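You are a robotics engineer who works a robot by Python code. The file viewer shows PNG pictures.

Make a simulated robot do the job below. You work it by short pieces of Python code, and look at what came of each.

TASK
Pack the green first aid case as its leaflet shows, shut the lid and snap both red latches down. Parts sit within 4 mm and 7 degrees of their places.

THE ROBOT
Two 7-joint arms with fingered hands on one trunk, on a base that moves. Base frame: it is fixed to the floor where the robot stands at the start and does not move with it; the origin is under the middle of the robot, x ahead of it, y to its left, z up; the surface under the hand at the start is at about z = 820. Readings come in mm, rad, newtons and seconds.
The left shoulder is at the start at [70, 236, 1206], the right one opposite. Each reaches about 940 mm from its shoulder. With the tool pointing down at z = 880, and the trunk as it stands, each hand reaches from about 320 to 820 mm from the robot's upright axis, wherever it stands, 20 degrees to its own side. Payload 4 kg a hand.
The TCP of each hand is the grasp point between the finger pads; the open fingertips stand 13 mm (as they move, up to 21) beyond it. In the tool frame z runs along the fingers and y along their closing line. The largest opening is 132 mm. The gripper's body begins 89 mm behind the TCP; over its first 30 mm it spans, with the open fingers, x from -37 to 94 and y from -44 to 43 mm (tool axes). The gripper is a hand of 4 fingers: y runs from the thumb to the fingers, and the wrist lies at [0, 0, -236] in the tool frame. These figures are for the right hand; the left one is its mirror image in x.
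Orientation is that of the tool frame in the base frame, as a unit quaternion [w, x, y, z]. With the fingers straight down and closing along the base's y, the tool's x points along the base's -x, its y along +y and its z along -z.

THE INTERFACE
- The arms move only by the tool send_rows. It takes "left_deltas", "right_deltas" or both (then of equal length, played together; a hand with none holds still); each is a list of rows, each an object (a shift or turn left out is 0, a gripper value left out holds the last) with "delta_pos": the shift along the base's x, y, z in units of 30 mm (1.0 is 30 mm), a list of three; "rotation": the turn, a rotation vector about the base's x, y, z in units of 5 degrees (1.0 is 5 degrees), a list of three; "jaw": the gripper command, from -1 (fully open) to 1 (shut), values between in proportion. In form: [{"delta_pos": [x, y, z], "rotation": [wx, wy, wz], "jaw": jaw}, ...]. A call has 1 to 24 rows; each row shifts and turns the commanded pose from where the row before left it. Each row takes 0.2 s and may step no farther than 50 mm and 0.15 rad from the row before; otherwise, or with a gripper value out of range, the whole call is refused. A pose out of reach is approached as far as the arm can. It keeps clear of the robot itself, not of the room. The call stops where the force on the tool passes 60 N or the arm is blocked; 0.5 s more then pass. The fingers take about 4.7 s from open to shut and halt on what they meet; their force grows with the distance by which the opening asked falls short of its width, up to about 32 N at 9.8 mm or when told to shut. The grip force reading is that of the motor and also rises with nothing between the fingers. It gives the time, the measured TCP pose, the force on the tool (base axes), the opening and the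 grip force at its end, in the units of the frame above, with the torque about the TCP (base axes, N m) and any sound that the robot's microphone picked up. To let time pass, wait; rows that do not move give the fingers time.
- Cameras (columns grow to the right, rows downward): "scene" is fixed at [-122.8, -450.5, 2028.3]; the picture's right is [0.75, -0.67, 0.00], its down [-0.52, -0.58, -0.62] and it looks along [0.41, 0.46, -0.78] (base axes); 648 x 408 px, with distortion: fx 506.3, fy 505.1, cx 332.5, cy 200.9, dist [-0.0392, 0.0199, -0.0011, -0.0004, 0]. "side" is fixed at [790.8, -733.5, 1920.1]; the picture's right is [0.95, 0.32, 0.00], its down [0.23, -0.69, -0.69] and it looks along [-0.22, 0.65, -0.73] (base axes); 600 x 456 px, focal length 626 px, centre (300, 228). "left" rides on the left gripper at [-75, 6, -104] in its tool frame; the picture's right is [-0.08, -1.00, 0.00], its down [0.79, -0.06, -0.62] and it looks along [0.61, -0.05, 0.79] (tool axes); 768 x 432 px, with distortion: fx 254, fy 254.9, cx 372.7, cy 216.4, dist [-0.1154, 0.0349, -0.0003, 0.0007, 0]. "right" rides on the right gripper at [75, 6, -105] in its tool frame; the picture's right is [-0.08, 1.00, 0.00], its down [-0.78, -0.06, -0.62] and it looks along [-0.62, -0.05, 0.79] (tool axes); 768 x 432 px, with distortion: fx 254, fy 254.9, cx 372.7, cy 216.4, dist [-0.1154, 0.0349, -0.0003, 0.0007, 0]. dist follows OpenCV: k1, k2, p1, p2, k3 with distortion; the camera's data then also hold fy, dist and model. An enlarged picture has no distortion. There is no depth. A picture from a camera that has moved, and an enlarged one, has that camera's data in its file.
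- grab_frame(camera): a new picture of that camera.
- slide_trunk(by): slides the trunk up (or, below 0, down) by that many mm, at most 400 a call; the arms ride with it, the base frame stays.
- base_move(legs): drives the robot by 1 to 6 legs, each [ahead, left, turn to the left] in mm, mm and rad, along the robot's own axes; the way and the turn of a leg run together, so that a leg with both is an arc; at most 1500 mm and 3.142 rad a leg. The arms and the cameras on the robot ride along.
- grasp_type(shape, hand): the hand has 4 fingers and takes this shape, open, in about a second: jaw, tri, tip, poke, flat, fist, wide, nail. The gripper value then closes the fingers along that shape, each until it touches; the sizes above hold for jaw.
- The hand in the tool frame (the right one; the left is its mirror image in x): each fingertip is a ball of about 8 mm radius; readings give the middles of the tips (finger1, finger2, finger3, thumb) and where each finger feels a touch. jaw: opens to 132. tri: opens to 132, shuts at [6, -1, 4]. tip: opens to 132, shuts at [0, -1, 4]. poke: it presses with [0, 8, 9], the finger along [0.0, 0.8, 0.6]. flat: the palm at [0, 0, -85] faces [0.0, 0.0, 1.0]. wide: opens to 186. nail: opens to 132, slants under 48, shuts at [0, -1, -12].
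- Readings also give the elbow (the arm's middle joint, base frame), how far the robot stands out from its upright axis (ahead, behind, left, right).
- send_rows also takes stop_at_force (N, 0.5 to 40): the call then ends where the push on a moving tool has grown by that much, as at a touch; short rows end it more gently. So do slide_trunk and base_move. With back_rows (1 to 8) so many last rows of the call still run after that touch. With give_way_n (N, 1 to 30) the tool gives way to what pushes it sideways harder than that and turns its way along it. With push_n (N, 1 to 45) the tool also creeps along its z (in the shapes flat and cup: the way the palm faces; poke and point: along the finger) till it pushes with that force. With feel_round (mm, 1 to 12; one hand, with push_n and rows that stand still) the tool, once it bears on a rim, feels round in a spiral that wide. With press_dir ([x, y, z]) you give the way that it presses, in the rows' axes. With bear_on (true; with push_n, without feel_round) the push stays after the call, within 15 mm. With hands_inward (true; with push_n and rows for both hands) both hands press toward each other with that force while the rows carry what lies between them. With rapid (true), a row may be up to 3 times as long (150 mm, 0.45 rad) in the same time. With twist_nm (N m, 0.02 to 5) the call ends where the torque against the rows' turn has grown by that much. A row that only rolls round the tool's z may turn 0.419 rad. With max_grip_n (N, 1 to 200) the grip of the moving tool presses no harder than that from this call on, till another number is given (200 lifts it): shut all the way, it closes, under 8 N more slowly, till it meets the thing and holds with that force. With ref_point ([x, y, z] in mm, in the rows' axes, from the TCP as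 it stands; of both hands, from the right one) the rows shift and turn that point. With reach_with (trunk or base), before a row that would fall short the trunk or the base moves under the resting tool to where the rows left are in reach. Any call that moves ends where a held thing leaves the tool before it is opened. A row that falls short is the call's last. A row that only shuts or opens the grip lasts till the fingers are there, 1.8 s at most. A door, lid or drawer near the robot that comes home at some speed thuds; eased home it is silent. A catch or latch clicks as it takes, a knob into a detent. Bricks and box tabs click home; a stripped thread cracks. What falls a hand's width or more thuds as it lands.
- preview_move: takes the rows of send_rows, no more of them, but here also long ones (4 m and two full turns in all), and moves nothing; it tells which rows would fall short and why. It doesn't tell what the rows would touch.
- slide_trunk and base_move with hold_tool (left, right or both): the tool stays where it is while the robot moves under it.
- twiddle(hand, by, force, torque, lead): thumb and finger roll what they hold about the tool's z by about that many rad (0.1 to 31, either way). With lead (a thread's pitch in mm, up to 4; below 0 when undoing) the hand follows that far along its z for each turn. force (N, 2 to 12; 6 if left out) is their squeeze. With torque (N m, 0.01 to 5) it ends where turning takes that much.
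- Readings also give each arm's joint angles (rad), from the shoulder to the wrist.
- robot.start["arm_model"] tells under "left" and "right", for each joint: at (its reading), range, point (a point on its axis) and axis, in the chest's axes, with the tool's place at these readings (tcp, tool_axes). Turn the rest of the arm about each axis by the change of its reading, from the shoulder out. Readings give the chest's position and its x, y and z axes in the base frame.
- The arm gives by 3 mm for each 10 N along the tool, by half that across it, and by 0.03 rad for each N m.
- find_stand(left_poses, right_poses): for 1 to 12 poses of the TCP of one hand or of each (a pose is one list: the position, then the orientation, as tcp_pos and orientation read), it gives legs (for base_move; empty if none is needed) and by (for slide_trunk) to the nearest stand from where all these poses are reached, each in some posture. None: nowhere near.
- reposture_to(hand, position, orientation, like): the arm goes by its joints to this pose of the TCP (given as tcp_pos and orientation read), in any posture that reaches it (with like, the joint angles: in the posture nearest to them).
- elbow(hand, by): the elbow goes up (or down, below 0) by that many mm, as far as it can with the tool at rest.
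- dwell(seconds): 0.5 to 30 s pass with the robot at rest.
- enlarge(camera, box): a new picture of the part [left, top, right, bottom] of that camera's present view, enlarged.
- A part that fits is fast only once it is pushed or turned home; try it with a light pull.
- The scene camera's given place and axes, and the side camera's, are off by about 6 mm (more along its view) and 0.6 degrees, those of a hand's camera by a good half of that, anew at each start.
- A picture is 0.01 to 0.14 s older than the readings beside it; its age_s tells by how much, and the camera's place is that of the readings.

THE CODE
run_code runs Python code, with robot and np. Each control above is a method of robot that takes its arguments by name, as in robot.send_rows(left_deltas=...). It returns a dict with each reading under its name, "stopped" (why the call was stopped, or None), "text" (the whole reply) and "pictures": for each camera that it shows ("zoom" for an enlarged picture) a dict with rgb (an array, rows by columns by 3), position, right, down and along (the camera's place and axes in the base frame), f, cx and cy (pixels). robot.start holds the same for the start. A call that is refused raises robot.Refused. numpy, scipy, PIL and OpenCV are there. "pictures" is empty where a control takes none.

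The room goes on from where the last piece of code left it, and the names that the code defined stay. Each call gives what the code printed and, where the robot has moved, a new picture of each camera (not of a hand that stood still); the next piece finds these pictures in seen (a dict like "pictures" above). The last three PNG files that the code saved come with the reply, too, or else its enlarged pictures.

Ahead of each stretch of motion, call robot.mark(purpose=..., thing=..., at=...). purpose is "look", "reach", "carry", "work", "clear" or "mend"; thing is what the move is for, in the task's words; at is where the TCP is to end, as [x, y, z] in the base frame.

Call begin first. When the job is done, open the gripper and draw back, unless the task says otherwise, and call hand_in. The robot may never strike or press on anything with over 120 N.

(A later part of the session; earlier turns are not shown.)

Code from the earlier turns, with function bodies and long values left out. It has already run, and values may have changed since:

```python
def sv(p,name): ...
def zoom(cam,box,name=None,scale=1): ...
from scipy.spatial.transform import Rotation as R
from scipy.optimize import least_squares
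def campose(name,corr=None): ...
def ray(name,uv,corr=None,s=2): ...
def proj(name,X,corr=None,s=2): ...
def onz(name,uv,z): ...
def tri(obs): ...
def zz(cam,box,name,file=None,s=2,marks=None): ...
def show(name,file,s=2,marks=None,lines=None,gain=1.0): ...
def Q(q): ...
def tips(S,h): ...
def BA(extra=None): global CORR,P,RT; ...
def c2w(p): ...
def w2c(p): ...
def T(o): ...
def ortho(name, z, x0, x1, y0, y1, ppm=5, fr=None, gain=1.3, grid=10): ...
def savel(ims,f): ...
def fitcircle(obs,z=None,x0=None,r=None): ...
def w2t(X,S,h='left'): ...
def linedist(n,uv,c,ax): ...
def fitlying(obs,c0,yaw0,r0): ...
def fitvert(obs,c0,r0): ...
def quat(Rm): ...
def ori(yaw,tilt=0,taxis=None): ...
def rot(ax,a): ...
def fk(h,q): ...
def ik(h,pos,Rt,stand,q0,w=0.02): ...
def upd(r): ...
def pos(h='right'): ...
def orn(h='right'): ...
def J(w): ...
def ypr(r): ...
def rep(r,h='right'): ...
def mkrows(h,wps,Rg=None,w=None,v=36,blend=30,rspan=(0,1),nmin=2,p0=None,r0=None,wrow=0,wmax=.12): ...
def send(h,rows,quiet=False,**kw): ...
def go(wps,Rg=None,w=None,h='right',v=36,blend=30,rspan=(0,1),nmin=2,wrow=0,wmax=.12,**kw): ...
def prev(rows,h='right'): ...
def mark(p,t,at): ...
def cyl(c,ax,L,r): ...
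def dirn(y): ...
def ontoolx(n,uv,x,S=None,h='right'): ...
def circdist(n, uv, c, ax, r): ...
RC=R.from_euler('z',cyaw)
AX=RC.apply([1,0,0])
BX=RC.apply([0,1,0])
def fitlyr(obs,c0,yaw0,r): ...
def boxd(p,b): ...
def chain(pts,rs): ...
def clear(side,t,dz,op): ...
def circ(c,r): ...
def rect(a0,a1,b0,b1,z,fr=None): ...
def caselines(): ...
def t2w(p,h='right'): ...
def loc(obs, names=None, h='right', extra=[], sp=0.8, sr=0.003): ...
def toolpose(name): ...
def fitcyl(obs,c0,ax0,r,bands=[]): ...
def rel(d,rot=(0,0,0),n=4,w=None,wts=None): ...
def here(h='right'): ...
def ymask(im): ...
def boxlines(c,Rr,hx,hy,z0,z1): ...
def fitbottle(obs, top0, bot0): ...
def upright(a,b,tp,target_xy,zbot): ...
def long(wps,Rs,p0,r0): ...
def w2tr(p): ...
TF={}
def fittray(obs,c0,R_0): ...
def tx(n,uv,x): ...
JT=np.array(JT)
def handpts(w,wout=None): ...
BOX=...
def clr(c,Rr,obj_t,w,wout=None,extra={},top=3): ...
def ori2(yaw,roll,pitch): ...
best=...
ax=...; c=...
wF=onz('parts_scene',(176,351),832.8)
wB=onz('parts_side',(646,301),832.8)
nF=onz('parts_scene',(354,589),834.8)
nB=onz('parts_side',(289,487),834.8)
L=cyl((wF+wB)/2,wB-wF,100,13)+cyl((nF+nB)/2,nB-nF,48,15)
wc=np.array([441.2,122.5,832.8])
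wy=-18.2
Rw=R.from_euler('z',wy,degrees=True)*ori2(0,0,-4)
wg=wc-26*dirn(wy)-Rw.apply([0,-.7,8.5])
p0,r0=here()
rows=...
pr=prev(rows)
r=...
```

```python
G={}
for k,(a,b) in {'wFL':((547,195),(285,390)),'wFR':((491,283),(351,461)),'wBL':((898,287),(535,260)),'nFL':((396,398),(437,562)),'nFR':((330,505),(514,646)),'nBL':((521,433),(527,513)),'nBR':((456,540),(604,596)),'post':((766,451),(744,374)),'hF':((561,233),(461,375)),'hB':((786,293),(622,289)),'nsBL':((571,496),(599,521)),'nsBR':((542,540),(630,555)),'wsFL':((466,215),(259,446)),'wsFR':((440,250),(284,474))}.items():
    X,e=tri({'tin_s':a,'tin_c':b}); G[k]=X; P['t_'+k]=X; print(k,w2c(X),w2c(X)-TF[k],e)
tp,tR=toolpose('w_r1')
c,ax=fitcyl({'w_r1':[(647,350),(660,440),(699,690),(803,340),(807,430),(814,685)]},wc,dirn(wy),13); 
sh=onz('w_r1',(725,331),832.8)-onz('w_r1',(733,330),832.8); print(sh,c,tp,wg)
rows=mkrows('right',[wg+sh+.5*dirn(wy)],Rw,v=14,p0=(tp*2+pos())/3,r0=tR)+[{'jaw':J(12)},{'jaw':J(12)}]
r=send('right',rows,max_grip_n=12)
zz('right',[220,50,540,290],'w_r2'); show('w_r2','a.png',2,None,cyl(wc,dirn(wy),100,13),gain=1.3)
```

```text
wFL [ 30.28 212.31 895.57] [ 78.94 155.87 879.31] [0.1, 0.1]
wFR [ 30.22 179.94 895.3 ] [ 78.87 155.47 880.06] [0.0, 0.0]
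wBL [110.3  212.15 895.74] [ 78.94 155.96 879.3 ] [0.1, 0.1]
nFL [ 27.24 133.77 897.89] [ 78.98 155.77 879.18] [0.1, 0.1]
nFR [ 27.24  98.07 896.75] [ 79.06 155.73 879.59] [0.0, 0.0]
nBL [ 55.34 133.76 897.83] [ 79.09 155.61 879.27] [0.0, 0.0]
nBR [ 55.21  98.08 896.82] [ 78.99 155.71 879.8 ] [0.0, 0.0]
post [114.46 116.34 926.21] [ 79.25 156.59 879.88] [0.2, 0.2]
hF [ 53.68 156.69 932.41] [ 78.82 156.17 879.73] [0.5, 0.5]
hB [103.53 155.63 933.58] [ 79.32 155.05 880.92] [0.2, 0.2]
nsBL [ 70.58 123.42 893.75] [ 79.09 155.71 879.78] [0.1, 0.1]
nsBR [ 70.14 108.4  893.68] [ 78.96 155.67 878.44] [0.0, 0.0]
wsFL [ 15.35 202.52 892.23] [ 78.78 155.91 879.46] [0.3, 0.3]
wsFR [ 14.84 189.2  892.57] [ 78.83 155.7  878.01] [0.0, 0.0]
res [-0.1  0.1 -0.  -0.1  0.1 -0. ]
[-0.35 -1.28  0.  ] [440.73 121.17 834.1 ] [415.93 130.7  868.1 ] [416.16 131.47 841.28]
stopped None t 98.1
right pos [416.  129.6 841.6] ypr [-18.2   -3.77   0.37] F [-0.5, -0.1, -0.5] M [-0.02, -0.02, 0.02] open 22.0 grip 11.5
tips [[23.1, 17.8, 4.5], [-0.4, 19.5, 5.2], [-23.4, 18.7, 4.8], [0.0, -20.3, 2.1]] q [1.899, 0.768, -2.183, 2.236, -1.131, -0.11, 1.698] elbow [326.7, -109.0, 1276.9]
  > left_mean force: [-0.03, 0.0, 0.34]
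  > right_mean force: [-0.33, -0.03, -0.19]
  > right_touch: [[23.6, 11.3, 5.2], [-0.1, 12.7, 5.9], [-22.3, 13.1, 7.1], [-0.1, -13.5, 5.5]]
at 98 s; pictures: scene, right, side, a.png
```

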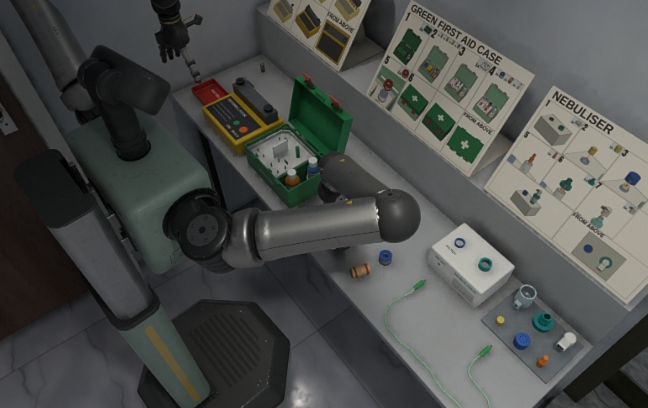

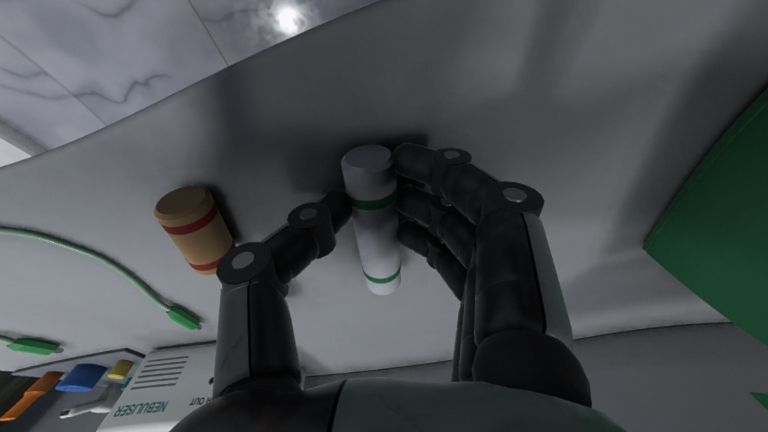

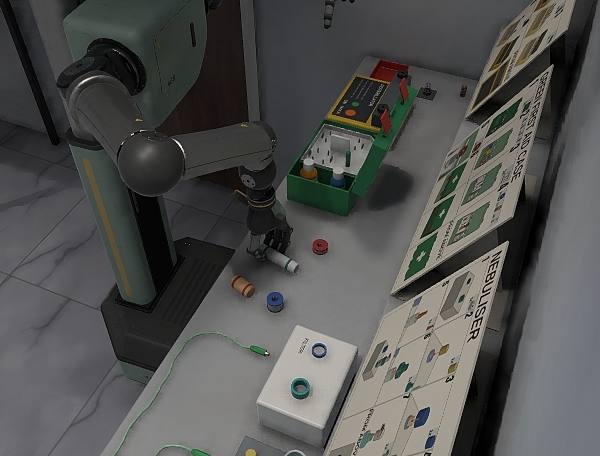

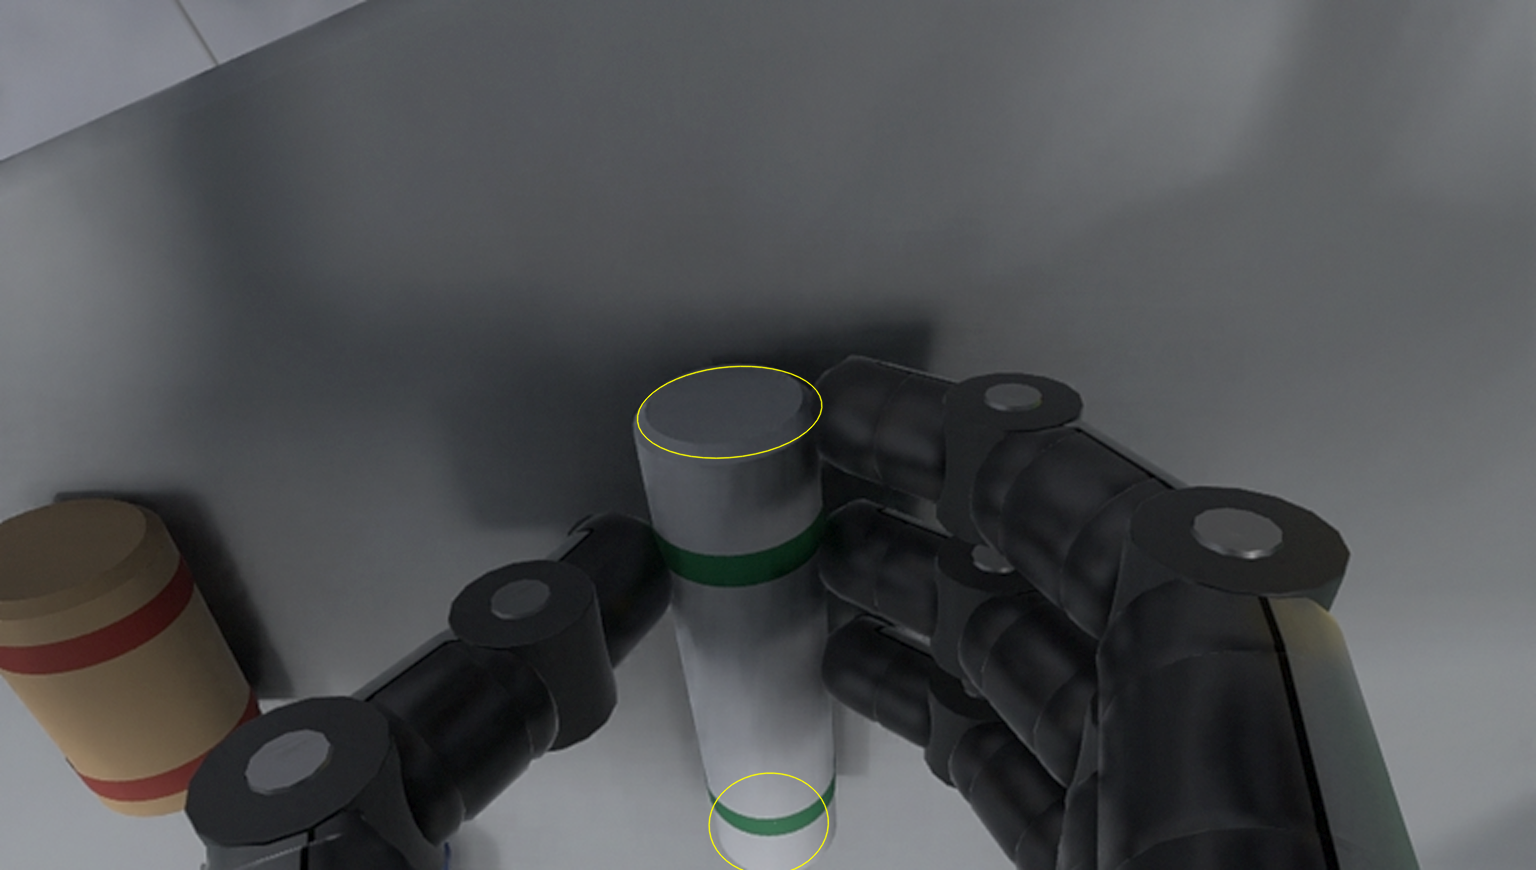

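```python
TO=c2w([79.0,155.8,879.5])
def tr2w(p): return TO+RC.apply(p)
wgoal=tr2w([-8.7,40.3,16.5]); Rw2=RC*ori2(-1.2,10,-4.5)
w_t=Rw.inv().apply(wc-wg)+[.5,0,0]
tgt=wgoal-Rw2.apply(w_t); print(w_t,tgt)
mark('carry','white bandage roll',tgt)
p0,r0=here(); hov=tgt+[0,0,23]-2.5*AX
rows=mkrows('right',[p0+[0,5,70],[435,290,980],[hov[0],hov[1],980],hov],Rw2,blend=[45,60,35],rspan=(.1,.85),v=36,p0=p0,r0=r0)
pr=prev(rows)
if 'every row' in pr['text']:
    r=send('right',rows)
    zz('right',[140,40,560,310],'w_r3'); show('w_r3','a.png',2,list(G.values()),caselines()[:1],gain=1.4)
    zz('side',[290,100,380,175],'w_s');show('w_s','b.png',2,None,cyl(wgoal+[0,0,23],AX,100,13),gain=1.3)
    zz('scene',[235,115,343,185],'w_c');show('w_c','c.png',2,None,cyl(wgoal+[0,0,23],AX,100,13),gain=1.3)
```

```text
[-25.44  -0.7   10.31] [452.98 511.31 904.38]
17 every row is in reach
right fingertips at the last pose, as now bent (base frame): [[431.0, 533.0, 924.0], [454.0, 532.0, 926.0], [476.0, 529.0, 927.0], [450.0, 493.0, 921.0]]
stopped None t 102.6
right pos [451.6 512.8 926.2] ypr [-6.64 -4.85  9.83] F [0.4, -0.6, 0.3] M [0.01, -0.01, -0.01] open 21.4 grip 11.4
tips [[23.1, 17.8, 4.5], [0.1, 17.7, 5.2], [-23.4, 17.8, 5.4], [0.0, -20.3, 2.1]] q [1.937, -0.131, -1.876, 1.641, -1.049, 0.199, 1.922] elbow [387.9, 188.0, 1321.2]
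  > right_touch: [[23.3, 12.3, 5.1], [-0.2, 11.8, 6.9], [-23.4, 12.8, 7.1], [0.3, -14.4, 5.0]]
at 103 s; pictures: scene, right, side, a.png, b.png, c.png
```

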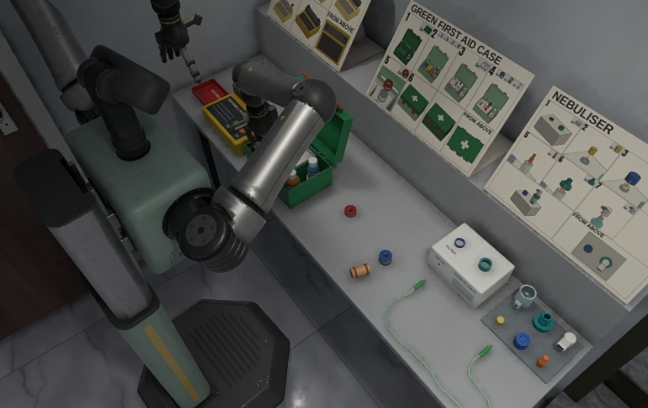

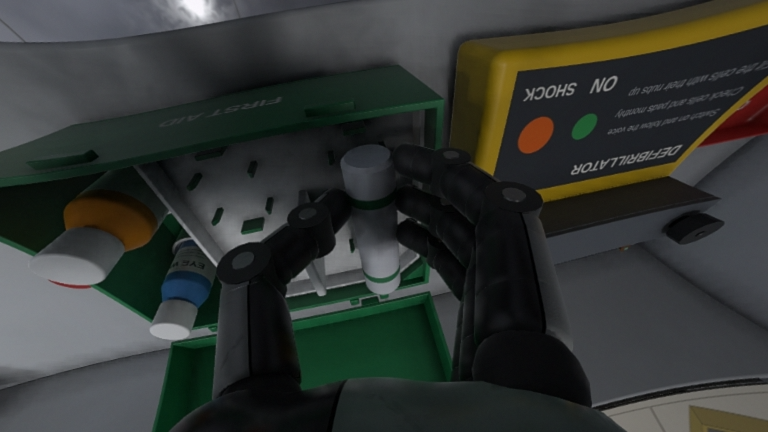

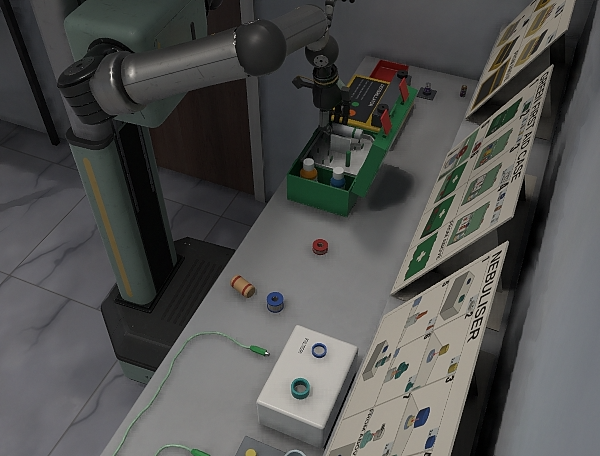

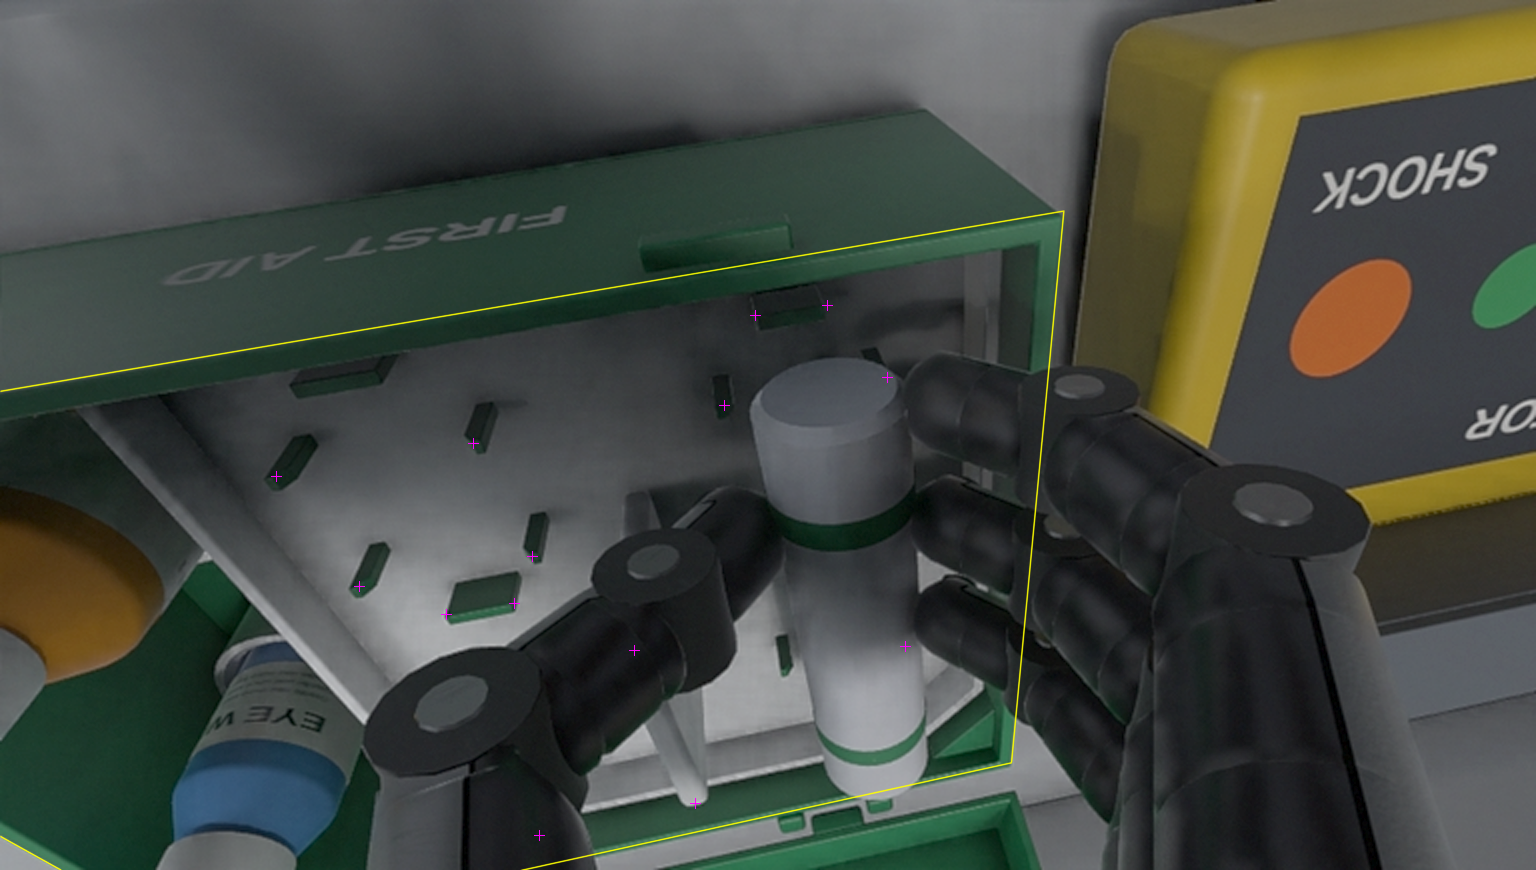

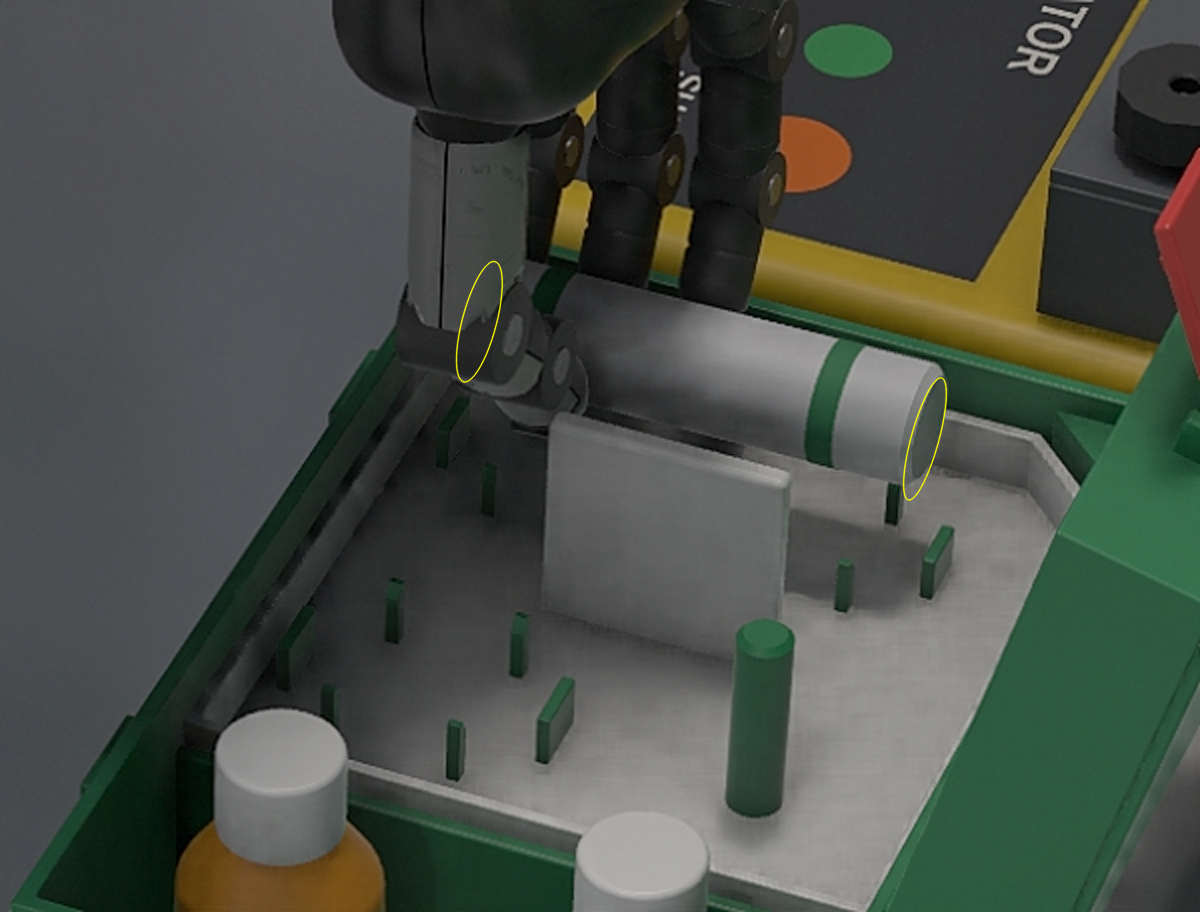

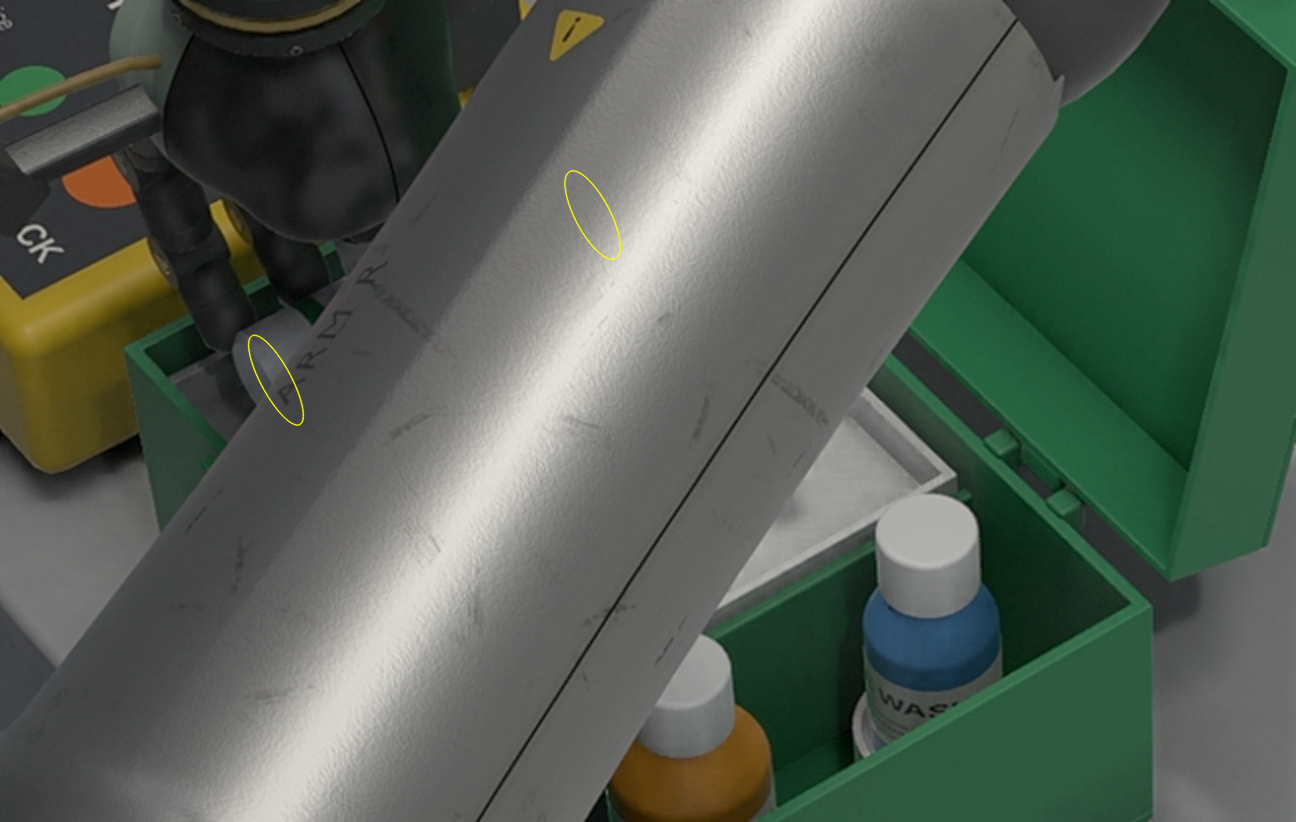

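```python
P['t_wBR']=tr2w([31.4,24.2,15.6])
x=loc([('w_r3',uv,k) for k,uv in {'cFL':(1061,213),'t_wFR':(724,411),'t_nFL':(477,445),'t_nFR':(274,482),'t_nBL':(533,557),'t_nBR':(358,590),'t_wBR':(786,671),'t_nsBR':(447,618),'t_nsBL':(515,607),'cBL':(1011,763)}.items()])
def fitroll(sil,ends,c0,r,L):
    def g(x):
        ax=AX+BX*x[3]+np.array([0,0,x[4]]); return c0+x[:3],ax/np.linalg.norm(ax)
    def f(x):
        c,ax=g(x); out=[linedist(n,uv,c,ax)-r for n,l in sil.items() for uv in l]
        for n,uv,s in ends:
            o,d=ray(n,uv); e=c+ax*s*L/2-o; out+=list(e-d*(e@d))
        return out
    s=least_squares(f,np.zeros(5)); c,ax=g(s.x); print('res',np.round(s.fun,1)); print(RC.inv().apply(c-TO),'yaw',np.degrees(s.x[3]),'pitch up',np.degrees(s.x[4])); return c,ax
c,ax=fitroll({'w_r3':[(752,420),(769,508),(815,725),(910,430),(914,495),(924,720)],'w_s':[(570,277),(850,340),(910,356),(600,408),(820,464),(880,479)]},[('w_r3',(829,394),-1),('w_s',(927,429),1)],wgoal+[0,0,23],13,103.6)
tp,tR=toolpose('w_r3'); ot=tR.inv().apply(c-tp); print(ot)
for dz in (15,8,3,1): print(dz,clr([-9.2,40.3,16.5+dz],RC.inv()*tR,ot,22),clr([-9.2,40.3,16.5+dz],RC.inv()*tR,ot,30))
```

```text
hand error [-0.54  0.14 -0.22] [ 0.09 -0.01 -0.04] res [0.2  0.43 0.73 0.52 0.49 0.34 0.3  0.13 0.27 0.2 ]
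res [-0.2  0.  -0.2 -0.2 -0.  -0.  -0.7  0.4  0.1 -0.3 -0.1 -0.1 -0.4 -0.1 -0.3  0.5  0.4  0.4]
[-9.97 41.99 40.58] yaw -0.35532982341728997 pitch up 1.3262787525122948
[-26.49  -0.3    9.75]
15 [(3.8, 'handle', 'th'), (10.3, 'wFR', 'th'), (10.7, 'wF', 'f1')] [(3.6, 'handle', 'th'), (9.5, 'wL', 'f1'), (10.5, 'wFR', 'th')]
8 [(3.7, 'handle', 'th'), (5.0, 'wFR', 'th'), (6.7, 'wFL', 'f1')] [(3.6, 'handle', 'th'), (5.5, 'wFR', 'th'), (5.9, 'wL', 'f1')]
3 [(2.4, 'wFR', 'th'), (3.0, 'wFL', 'f1'), (3.7, 'handle', 'th')] [(3.3, 'wFR', 'th'), (3.4, 'wL', 'f1'), (3.6, 'handle', 'th')]
1 [(1.8, 'wFL', 'f1'), (1.8, 'wFR', 'th'), (3.7, 'handle', 'th')] [(2.4, 'wL', 'f1'), (2.8, 'wFR', 'th'), (3.5, 'wFL', 'f1')]
at 103 s; pictures: none, as the robot has not moved
```

```python
rv=RC.apply([0,.7,.35]); dR=R.from_rotvec(np.radians(rv)); c2=tp+dR.apply(c-tp); d=tr2w([-8.8,40.3,33])-c2; print(d)
rows=rel(d,rv,n=2)+rel([0,0,-18.5],wts=[4,4,3,3,2,2,1.5])
r=send('right',rows,stop_at_force=2.5)
zz('right',[200,60,540,310],'w_r4'); show('w_r4','a.png',2,None,None,gain=1.6)
zz('side',[290,100,380,175],'w_s');show('w_s','b.png',2,None,cyl(wgoal,AX,100,13),gain=1.3)
```

```text
[ 1.12 -1.95 -7.25]
stopped stopped in row 9 (right hand): the force on the tool changed by as much as was asked; the commanded pose now lies on the row's line, as far along as the tool got t 105.3
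right pos [454.8 509.8 903.1] ypr [-6.55 -3.94  9.66] F [0.0, -0.7, -0.3] M [0.02, -0.04, 0.04] open 21.5 grip 12.1
tips [[23.1, 17.8, 4.5], [0.1, 17.7, 5.2], [-23.4, 17.8, 5.4], [0.0, -20.3, 2.1]] q [1.89, -0.136, -1.906, 1.621, -1.031, 0.175, 1.901] elbow [393.7, 187.2, 1306.7]
  > right_touch: [[23.2, 11.5, 4.9], [-0.4, 11.6, 6.4], [-23.2, 13.3, 6.7], [-0.6, -13.5, 4.9]]
at 105 s; pictures: scene, right, side, a.png, b.png
```

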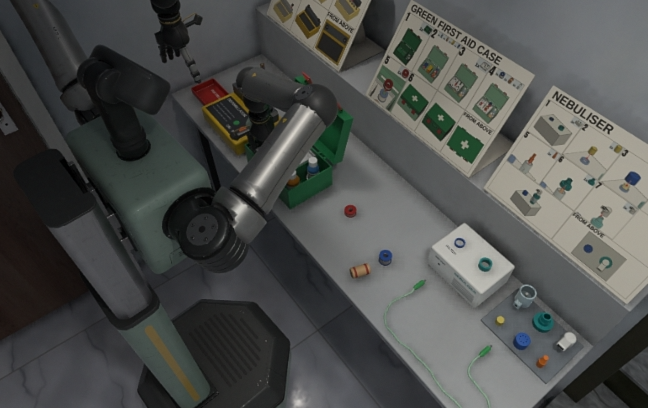

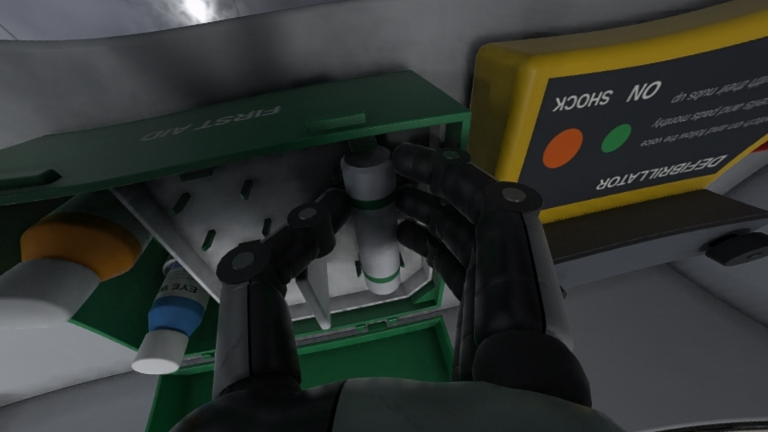

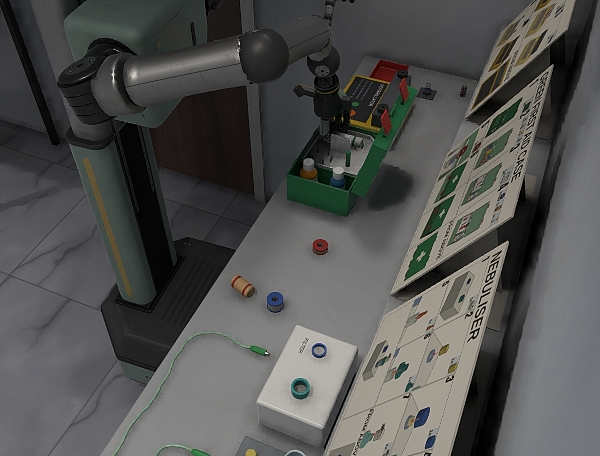

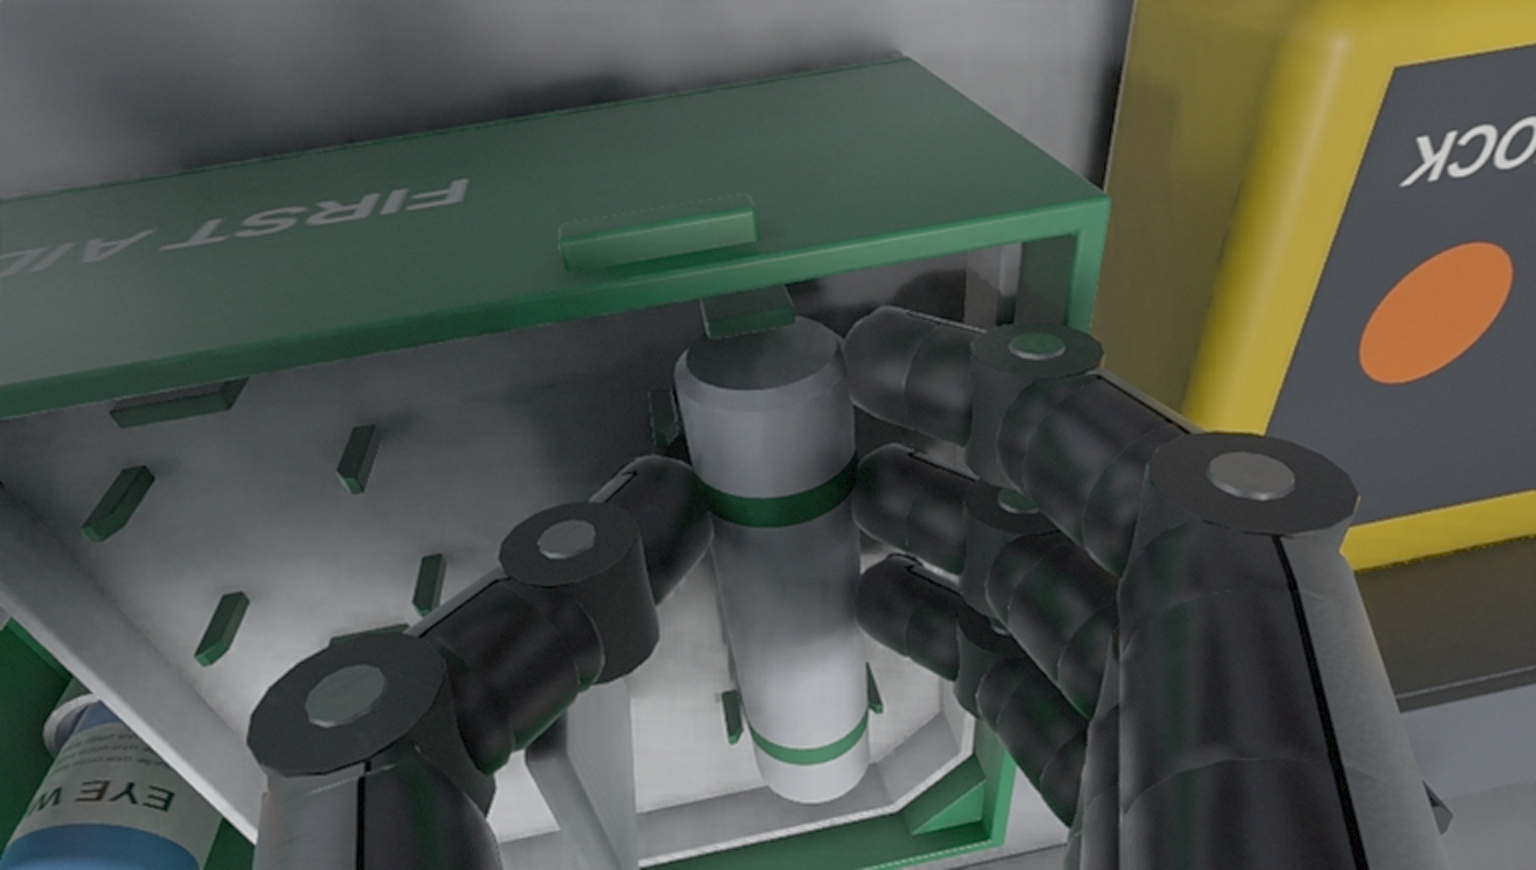

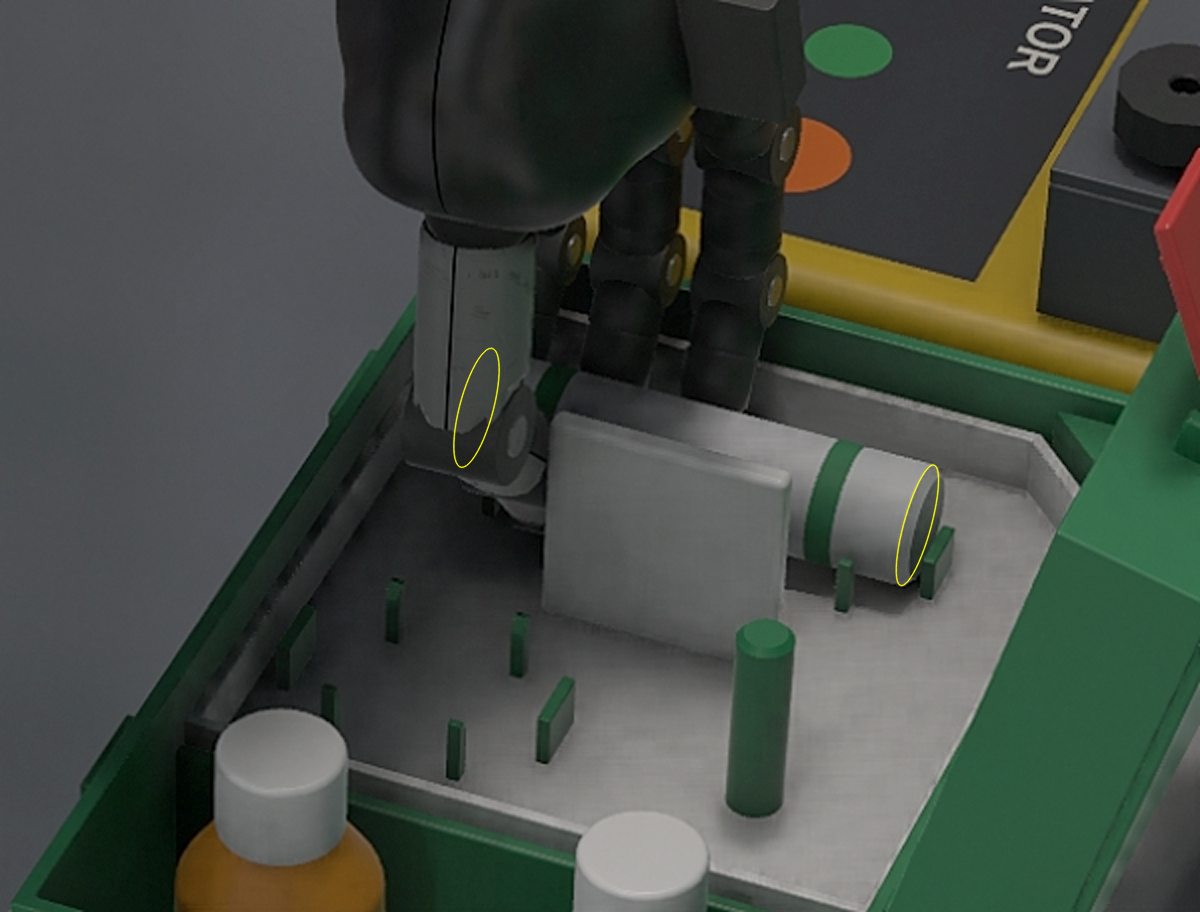

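```python
p0,r0=here()
mark('clear','white bandage roll',p0+[-4,-4,40])
r=send('right',[{'jaw':J(30)},{'jaw':J(30)}]+rel([-4,-4,36],wts=[1,2,3]),quiet=True)
assert not r['stopped']
bg=np.array([478.7,6.9,838.7]); Rb=ori(15)
mark('reach','blue tape spool',bg)
p0,r0=here()
rows=mkrows('right',[p0+[0,-5,38],[462,250,972],bg+[0,0,80],bg+[0,0,28]],Rb,w=52,blend=[22,60,40],wrow=1,v=38,rspan=(.05,.9),p0=p0,r0=r0)
pr=prev(rows)
if 'every row' in pr['text']:
    r=send('right',rows)
    zz('right',[230,60,530,280],'b_r1'); show('b_r1','a.png',2,None,[circ([*bg[:2],845.4],18),circ([*bg[:2],845.4],7.7)],gain=1.2)
    zz('side',[290,115,380,190],'w_s');show('w_s','b.png',2,None,cyl(wgoal,AX,100,13),gain=1.3)
    zz('scene',[235,115,343,185],'w_c');show('w_c','c.png',2,None,cyl(wgoal,AX,100,13),gain=1.3)
```

```text
19 every row is in reach
right fingertips at the last pose, as now bent (base frame): [[450.0, 24.0, 862.0], [472.0, 30.0, 862.0], [494.0, 36.0, 862.0], [484.0, -17.0, 862.0]]
stopped None t 112.4
right pos [478.6   7.4 867.9] ypr [14.7   0.07  0.36] F [-0.1, -0.9, 0.6] M [-0.01, 0.0, 0.04] open 50.9 grip 0.1
tips [[23.9, 33.2, 6.5], [0.4, 34.2, 5.1], [-22.8, 33.6, 5.2], [0.1, -35.2, 4.2]] q [2.03, 0.976, -2.281, 1.93, -1.182, 0.129, 0.628] elbow [270.8, -158.8, 1281.3]
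at 112 s; pictures: scene, right, side, a.png, b.png, c.png
```

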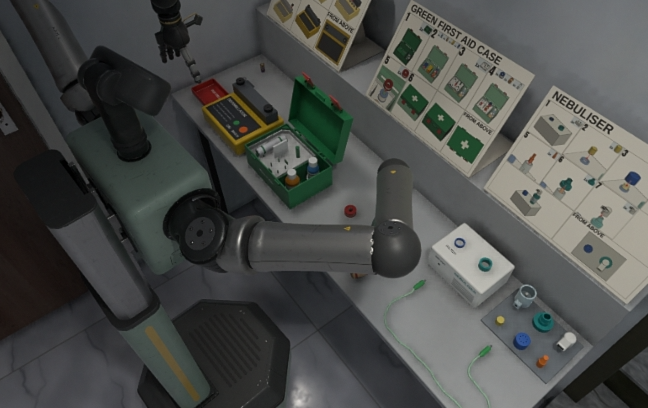

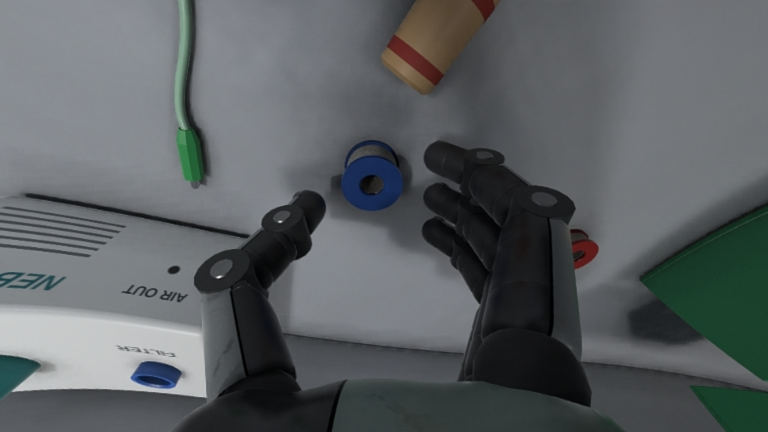

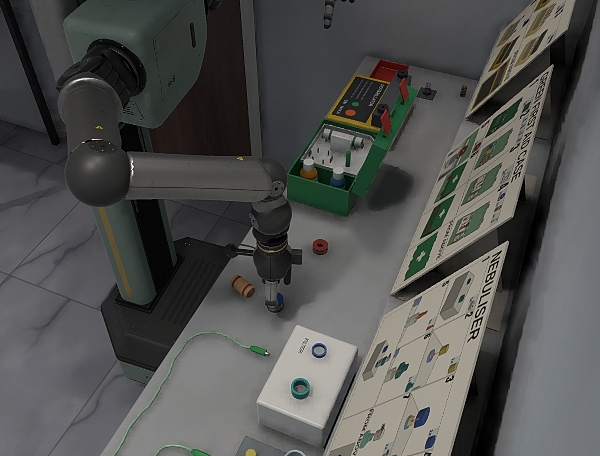

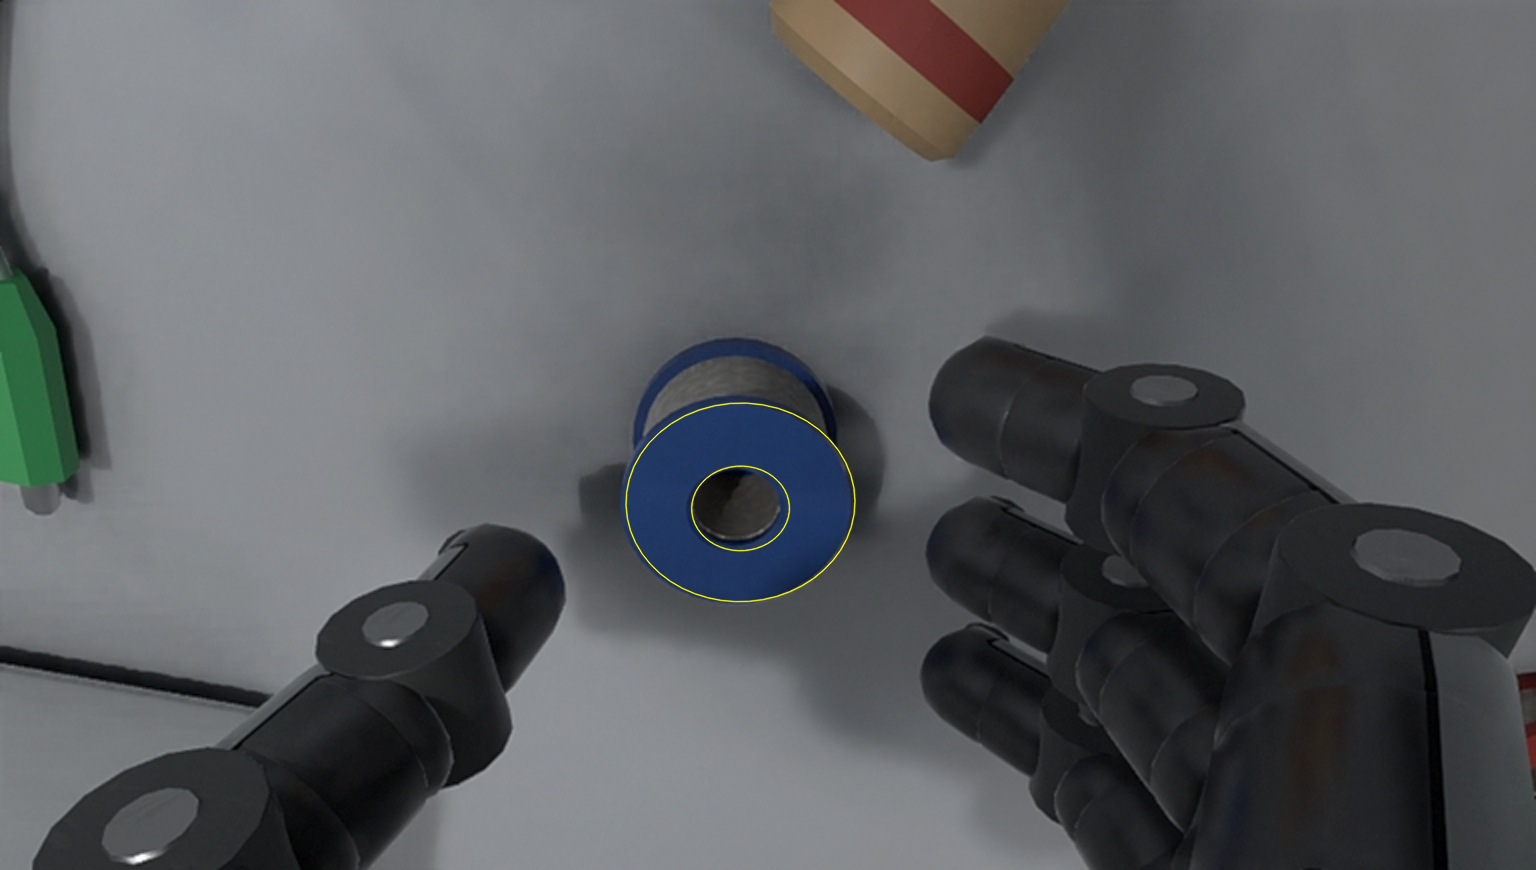

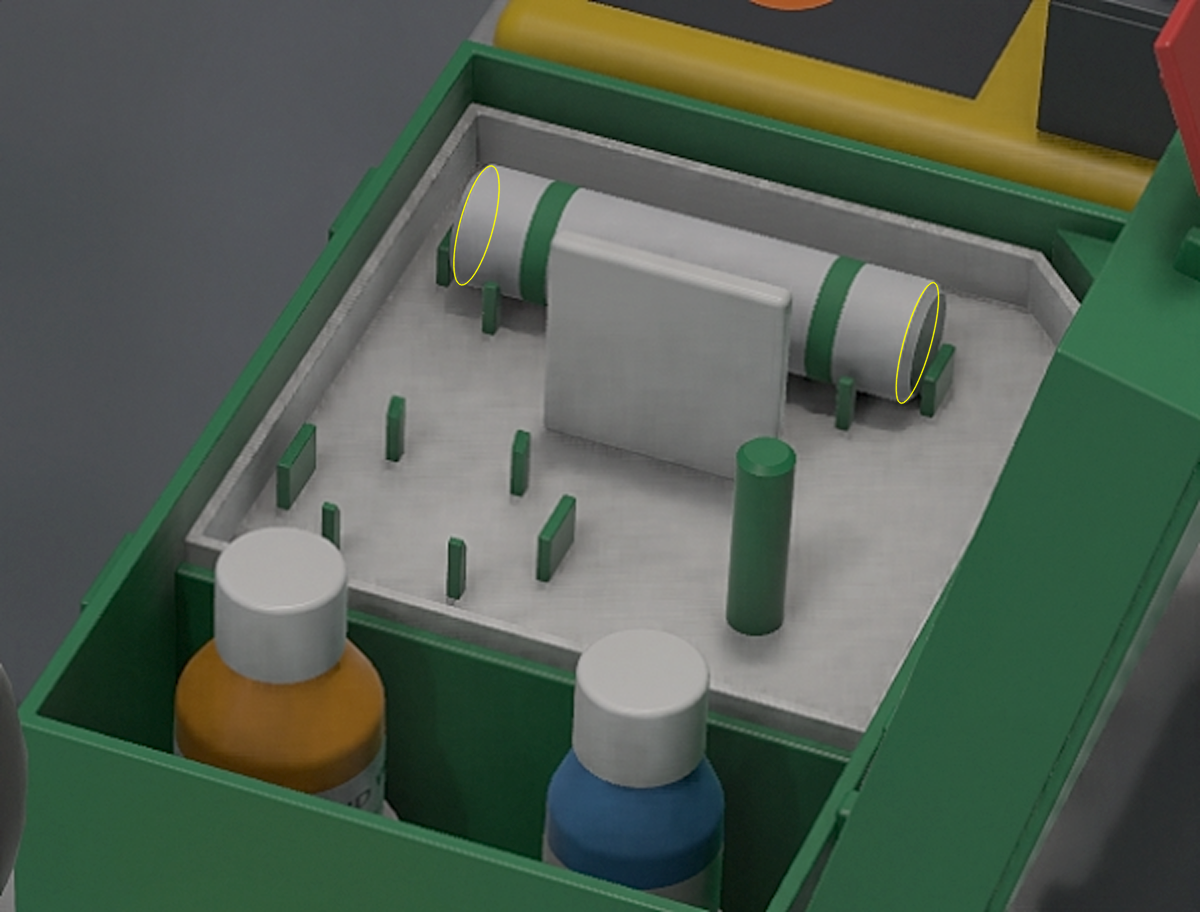

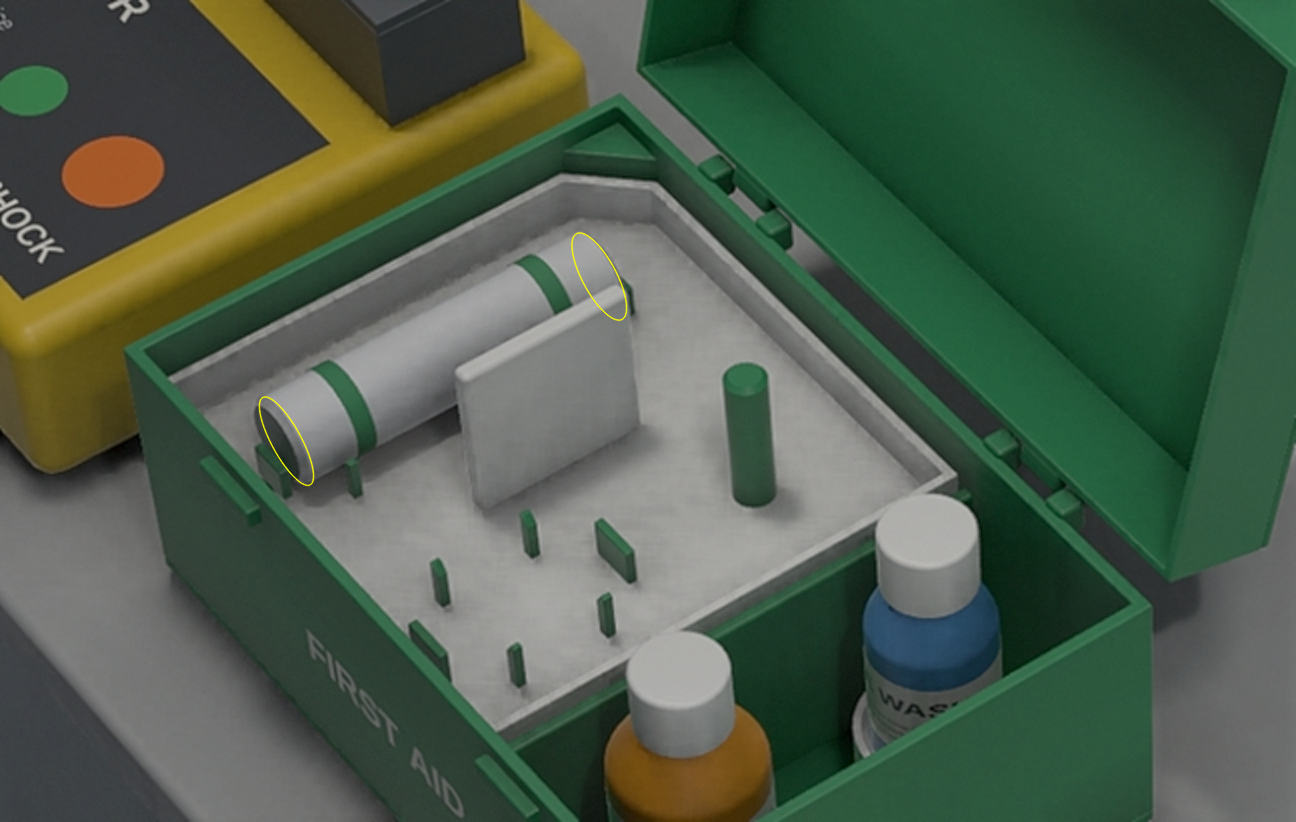

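```python
tp,tR=toolpose('b_r1'); sh=onz('b_r1',(736,509),845.4)-onz('b_r1',(740.5,508),845.4); print(tp,sh)
rows=mkrows('right',[bg+sh],Rb,v=14,p0=(tp*2+pos())/3,r0=tR)+[{'jaw':J(16)},{'jaw':J(16)}]
r=send('right',rows,max_grip_n=10)
zz('right',[270,100,490,270],'b_r2'); show('b_r2','a.png',2,None,[circ([*bg[:2],845.4],18),circ([*bg[:2],845.4],7.7),circ([*bg[:2],820],18)],gain=1.3)
```

```text
[477.52   6.75 868.05] [ 0.3  -0.67  0.  ]
stopped None t 115.2
right pos [478.7   7.1 838.8] ypr [15.29 -0.11 -0.02] F [-0.1, 0.2, 1.2] M [-0.03, -0.03, 0.01] open 24.6 grip 10.4
tips [[22.5, 14.0, 3.8], [0.2, 26.2, 5.7], [-22.7, 15.0, 3.4], [-0.3, -21.6, 2.5]] q [1.911, 0.981, -2.222, 1.901, -1.166, 0.059, 0.602] elbow [277.6, -161.7, 1262.6]
  > left_mean force: [-0.17, -0.13, 0.28]
  > right_mean force: [0.0, -0.26, 0.6]
  > right_touch: [[16.3, 12.0, 3.7], [0.3, 21.1, 5.6], -, [0.4, -15.3, 4.0]]
at 115 s; pictures: scene, right, side, a.png
```

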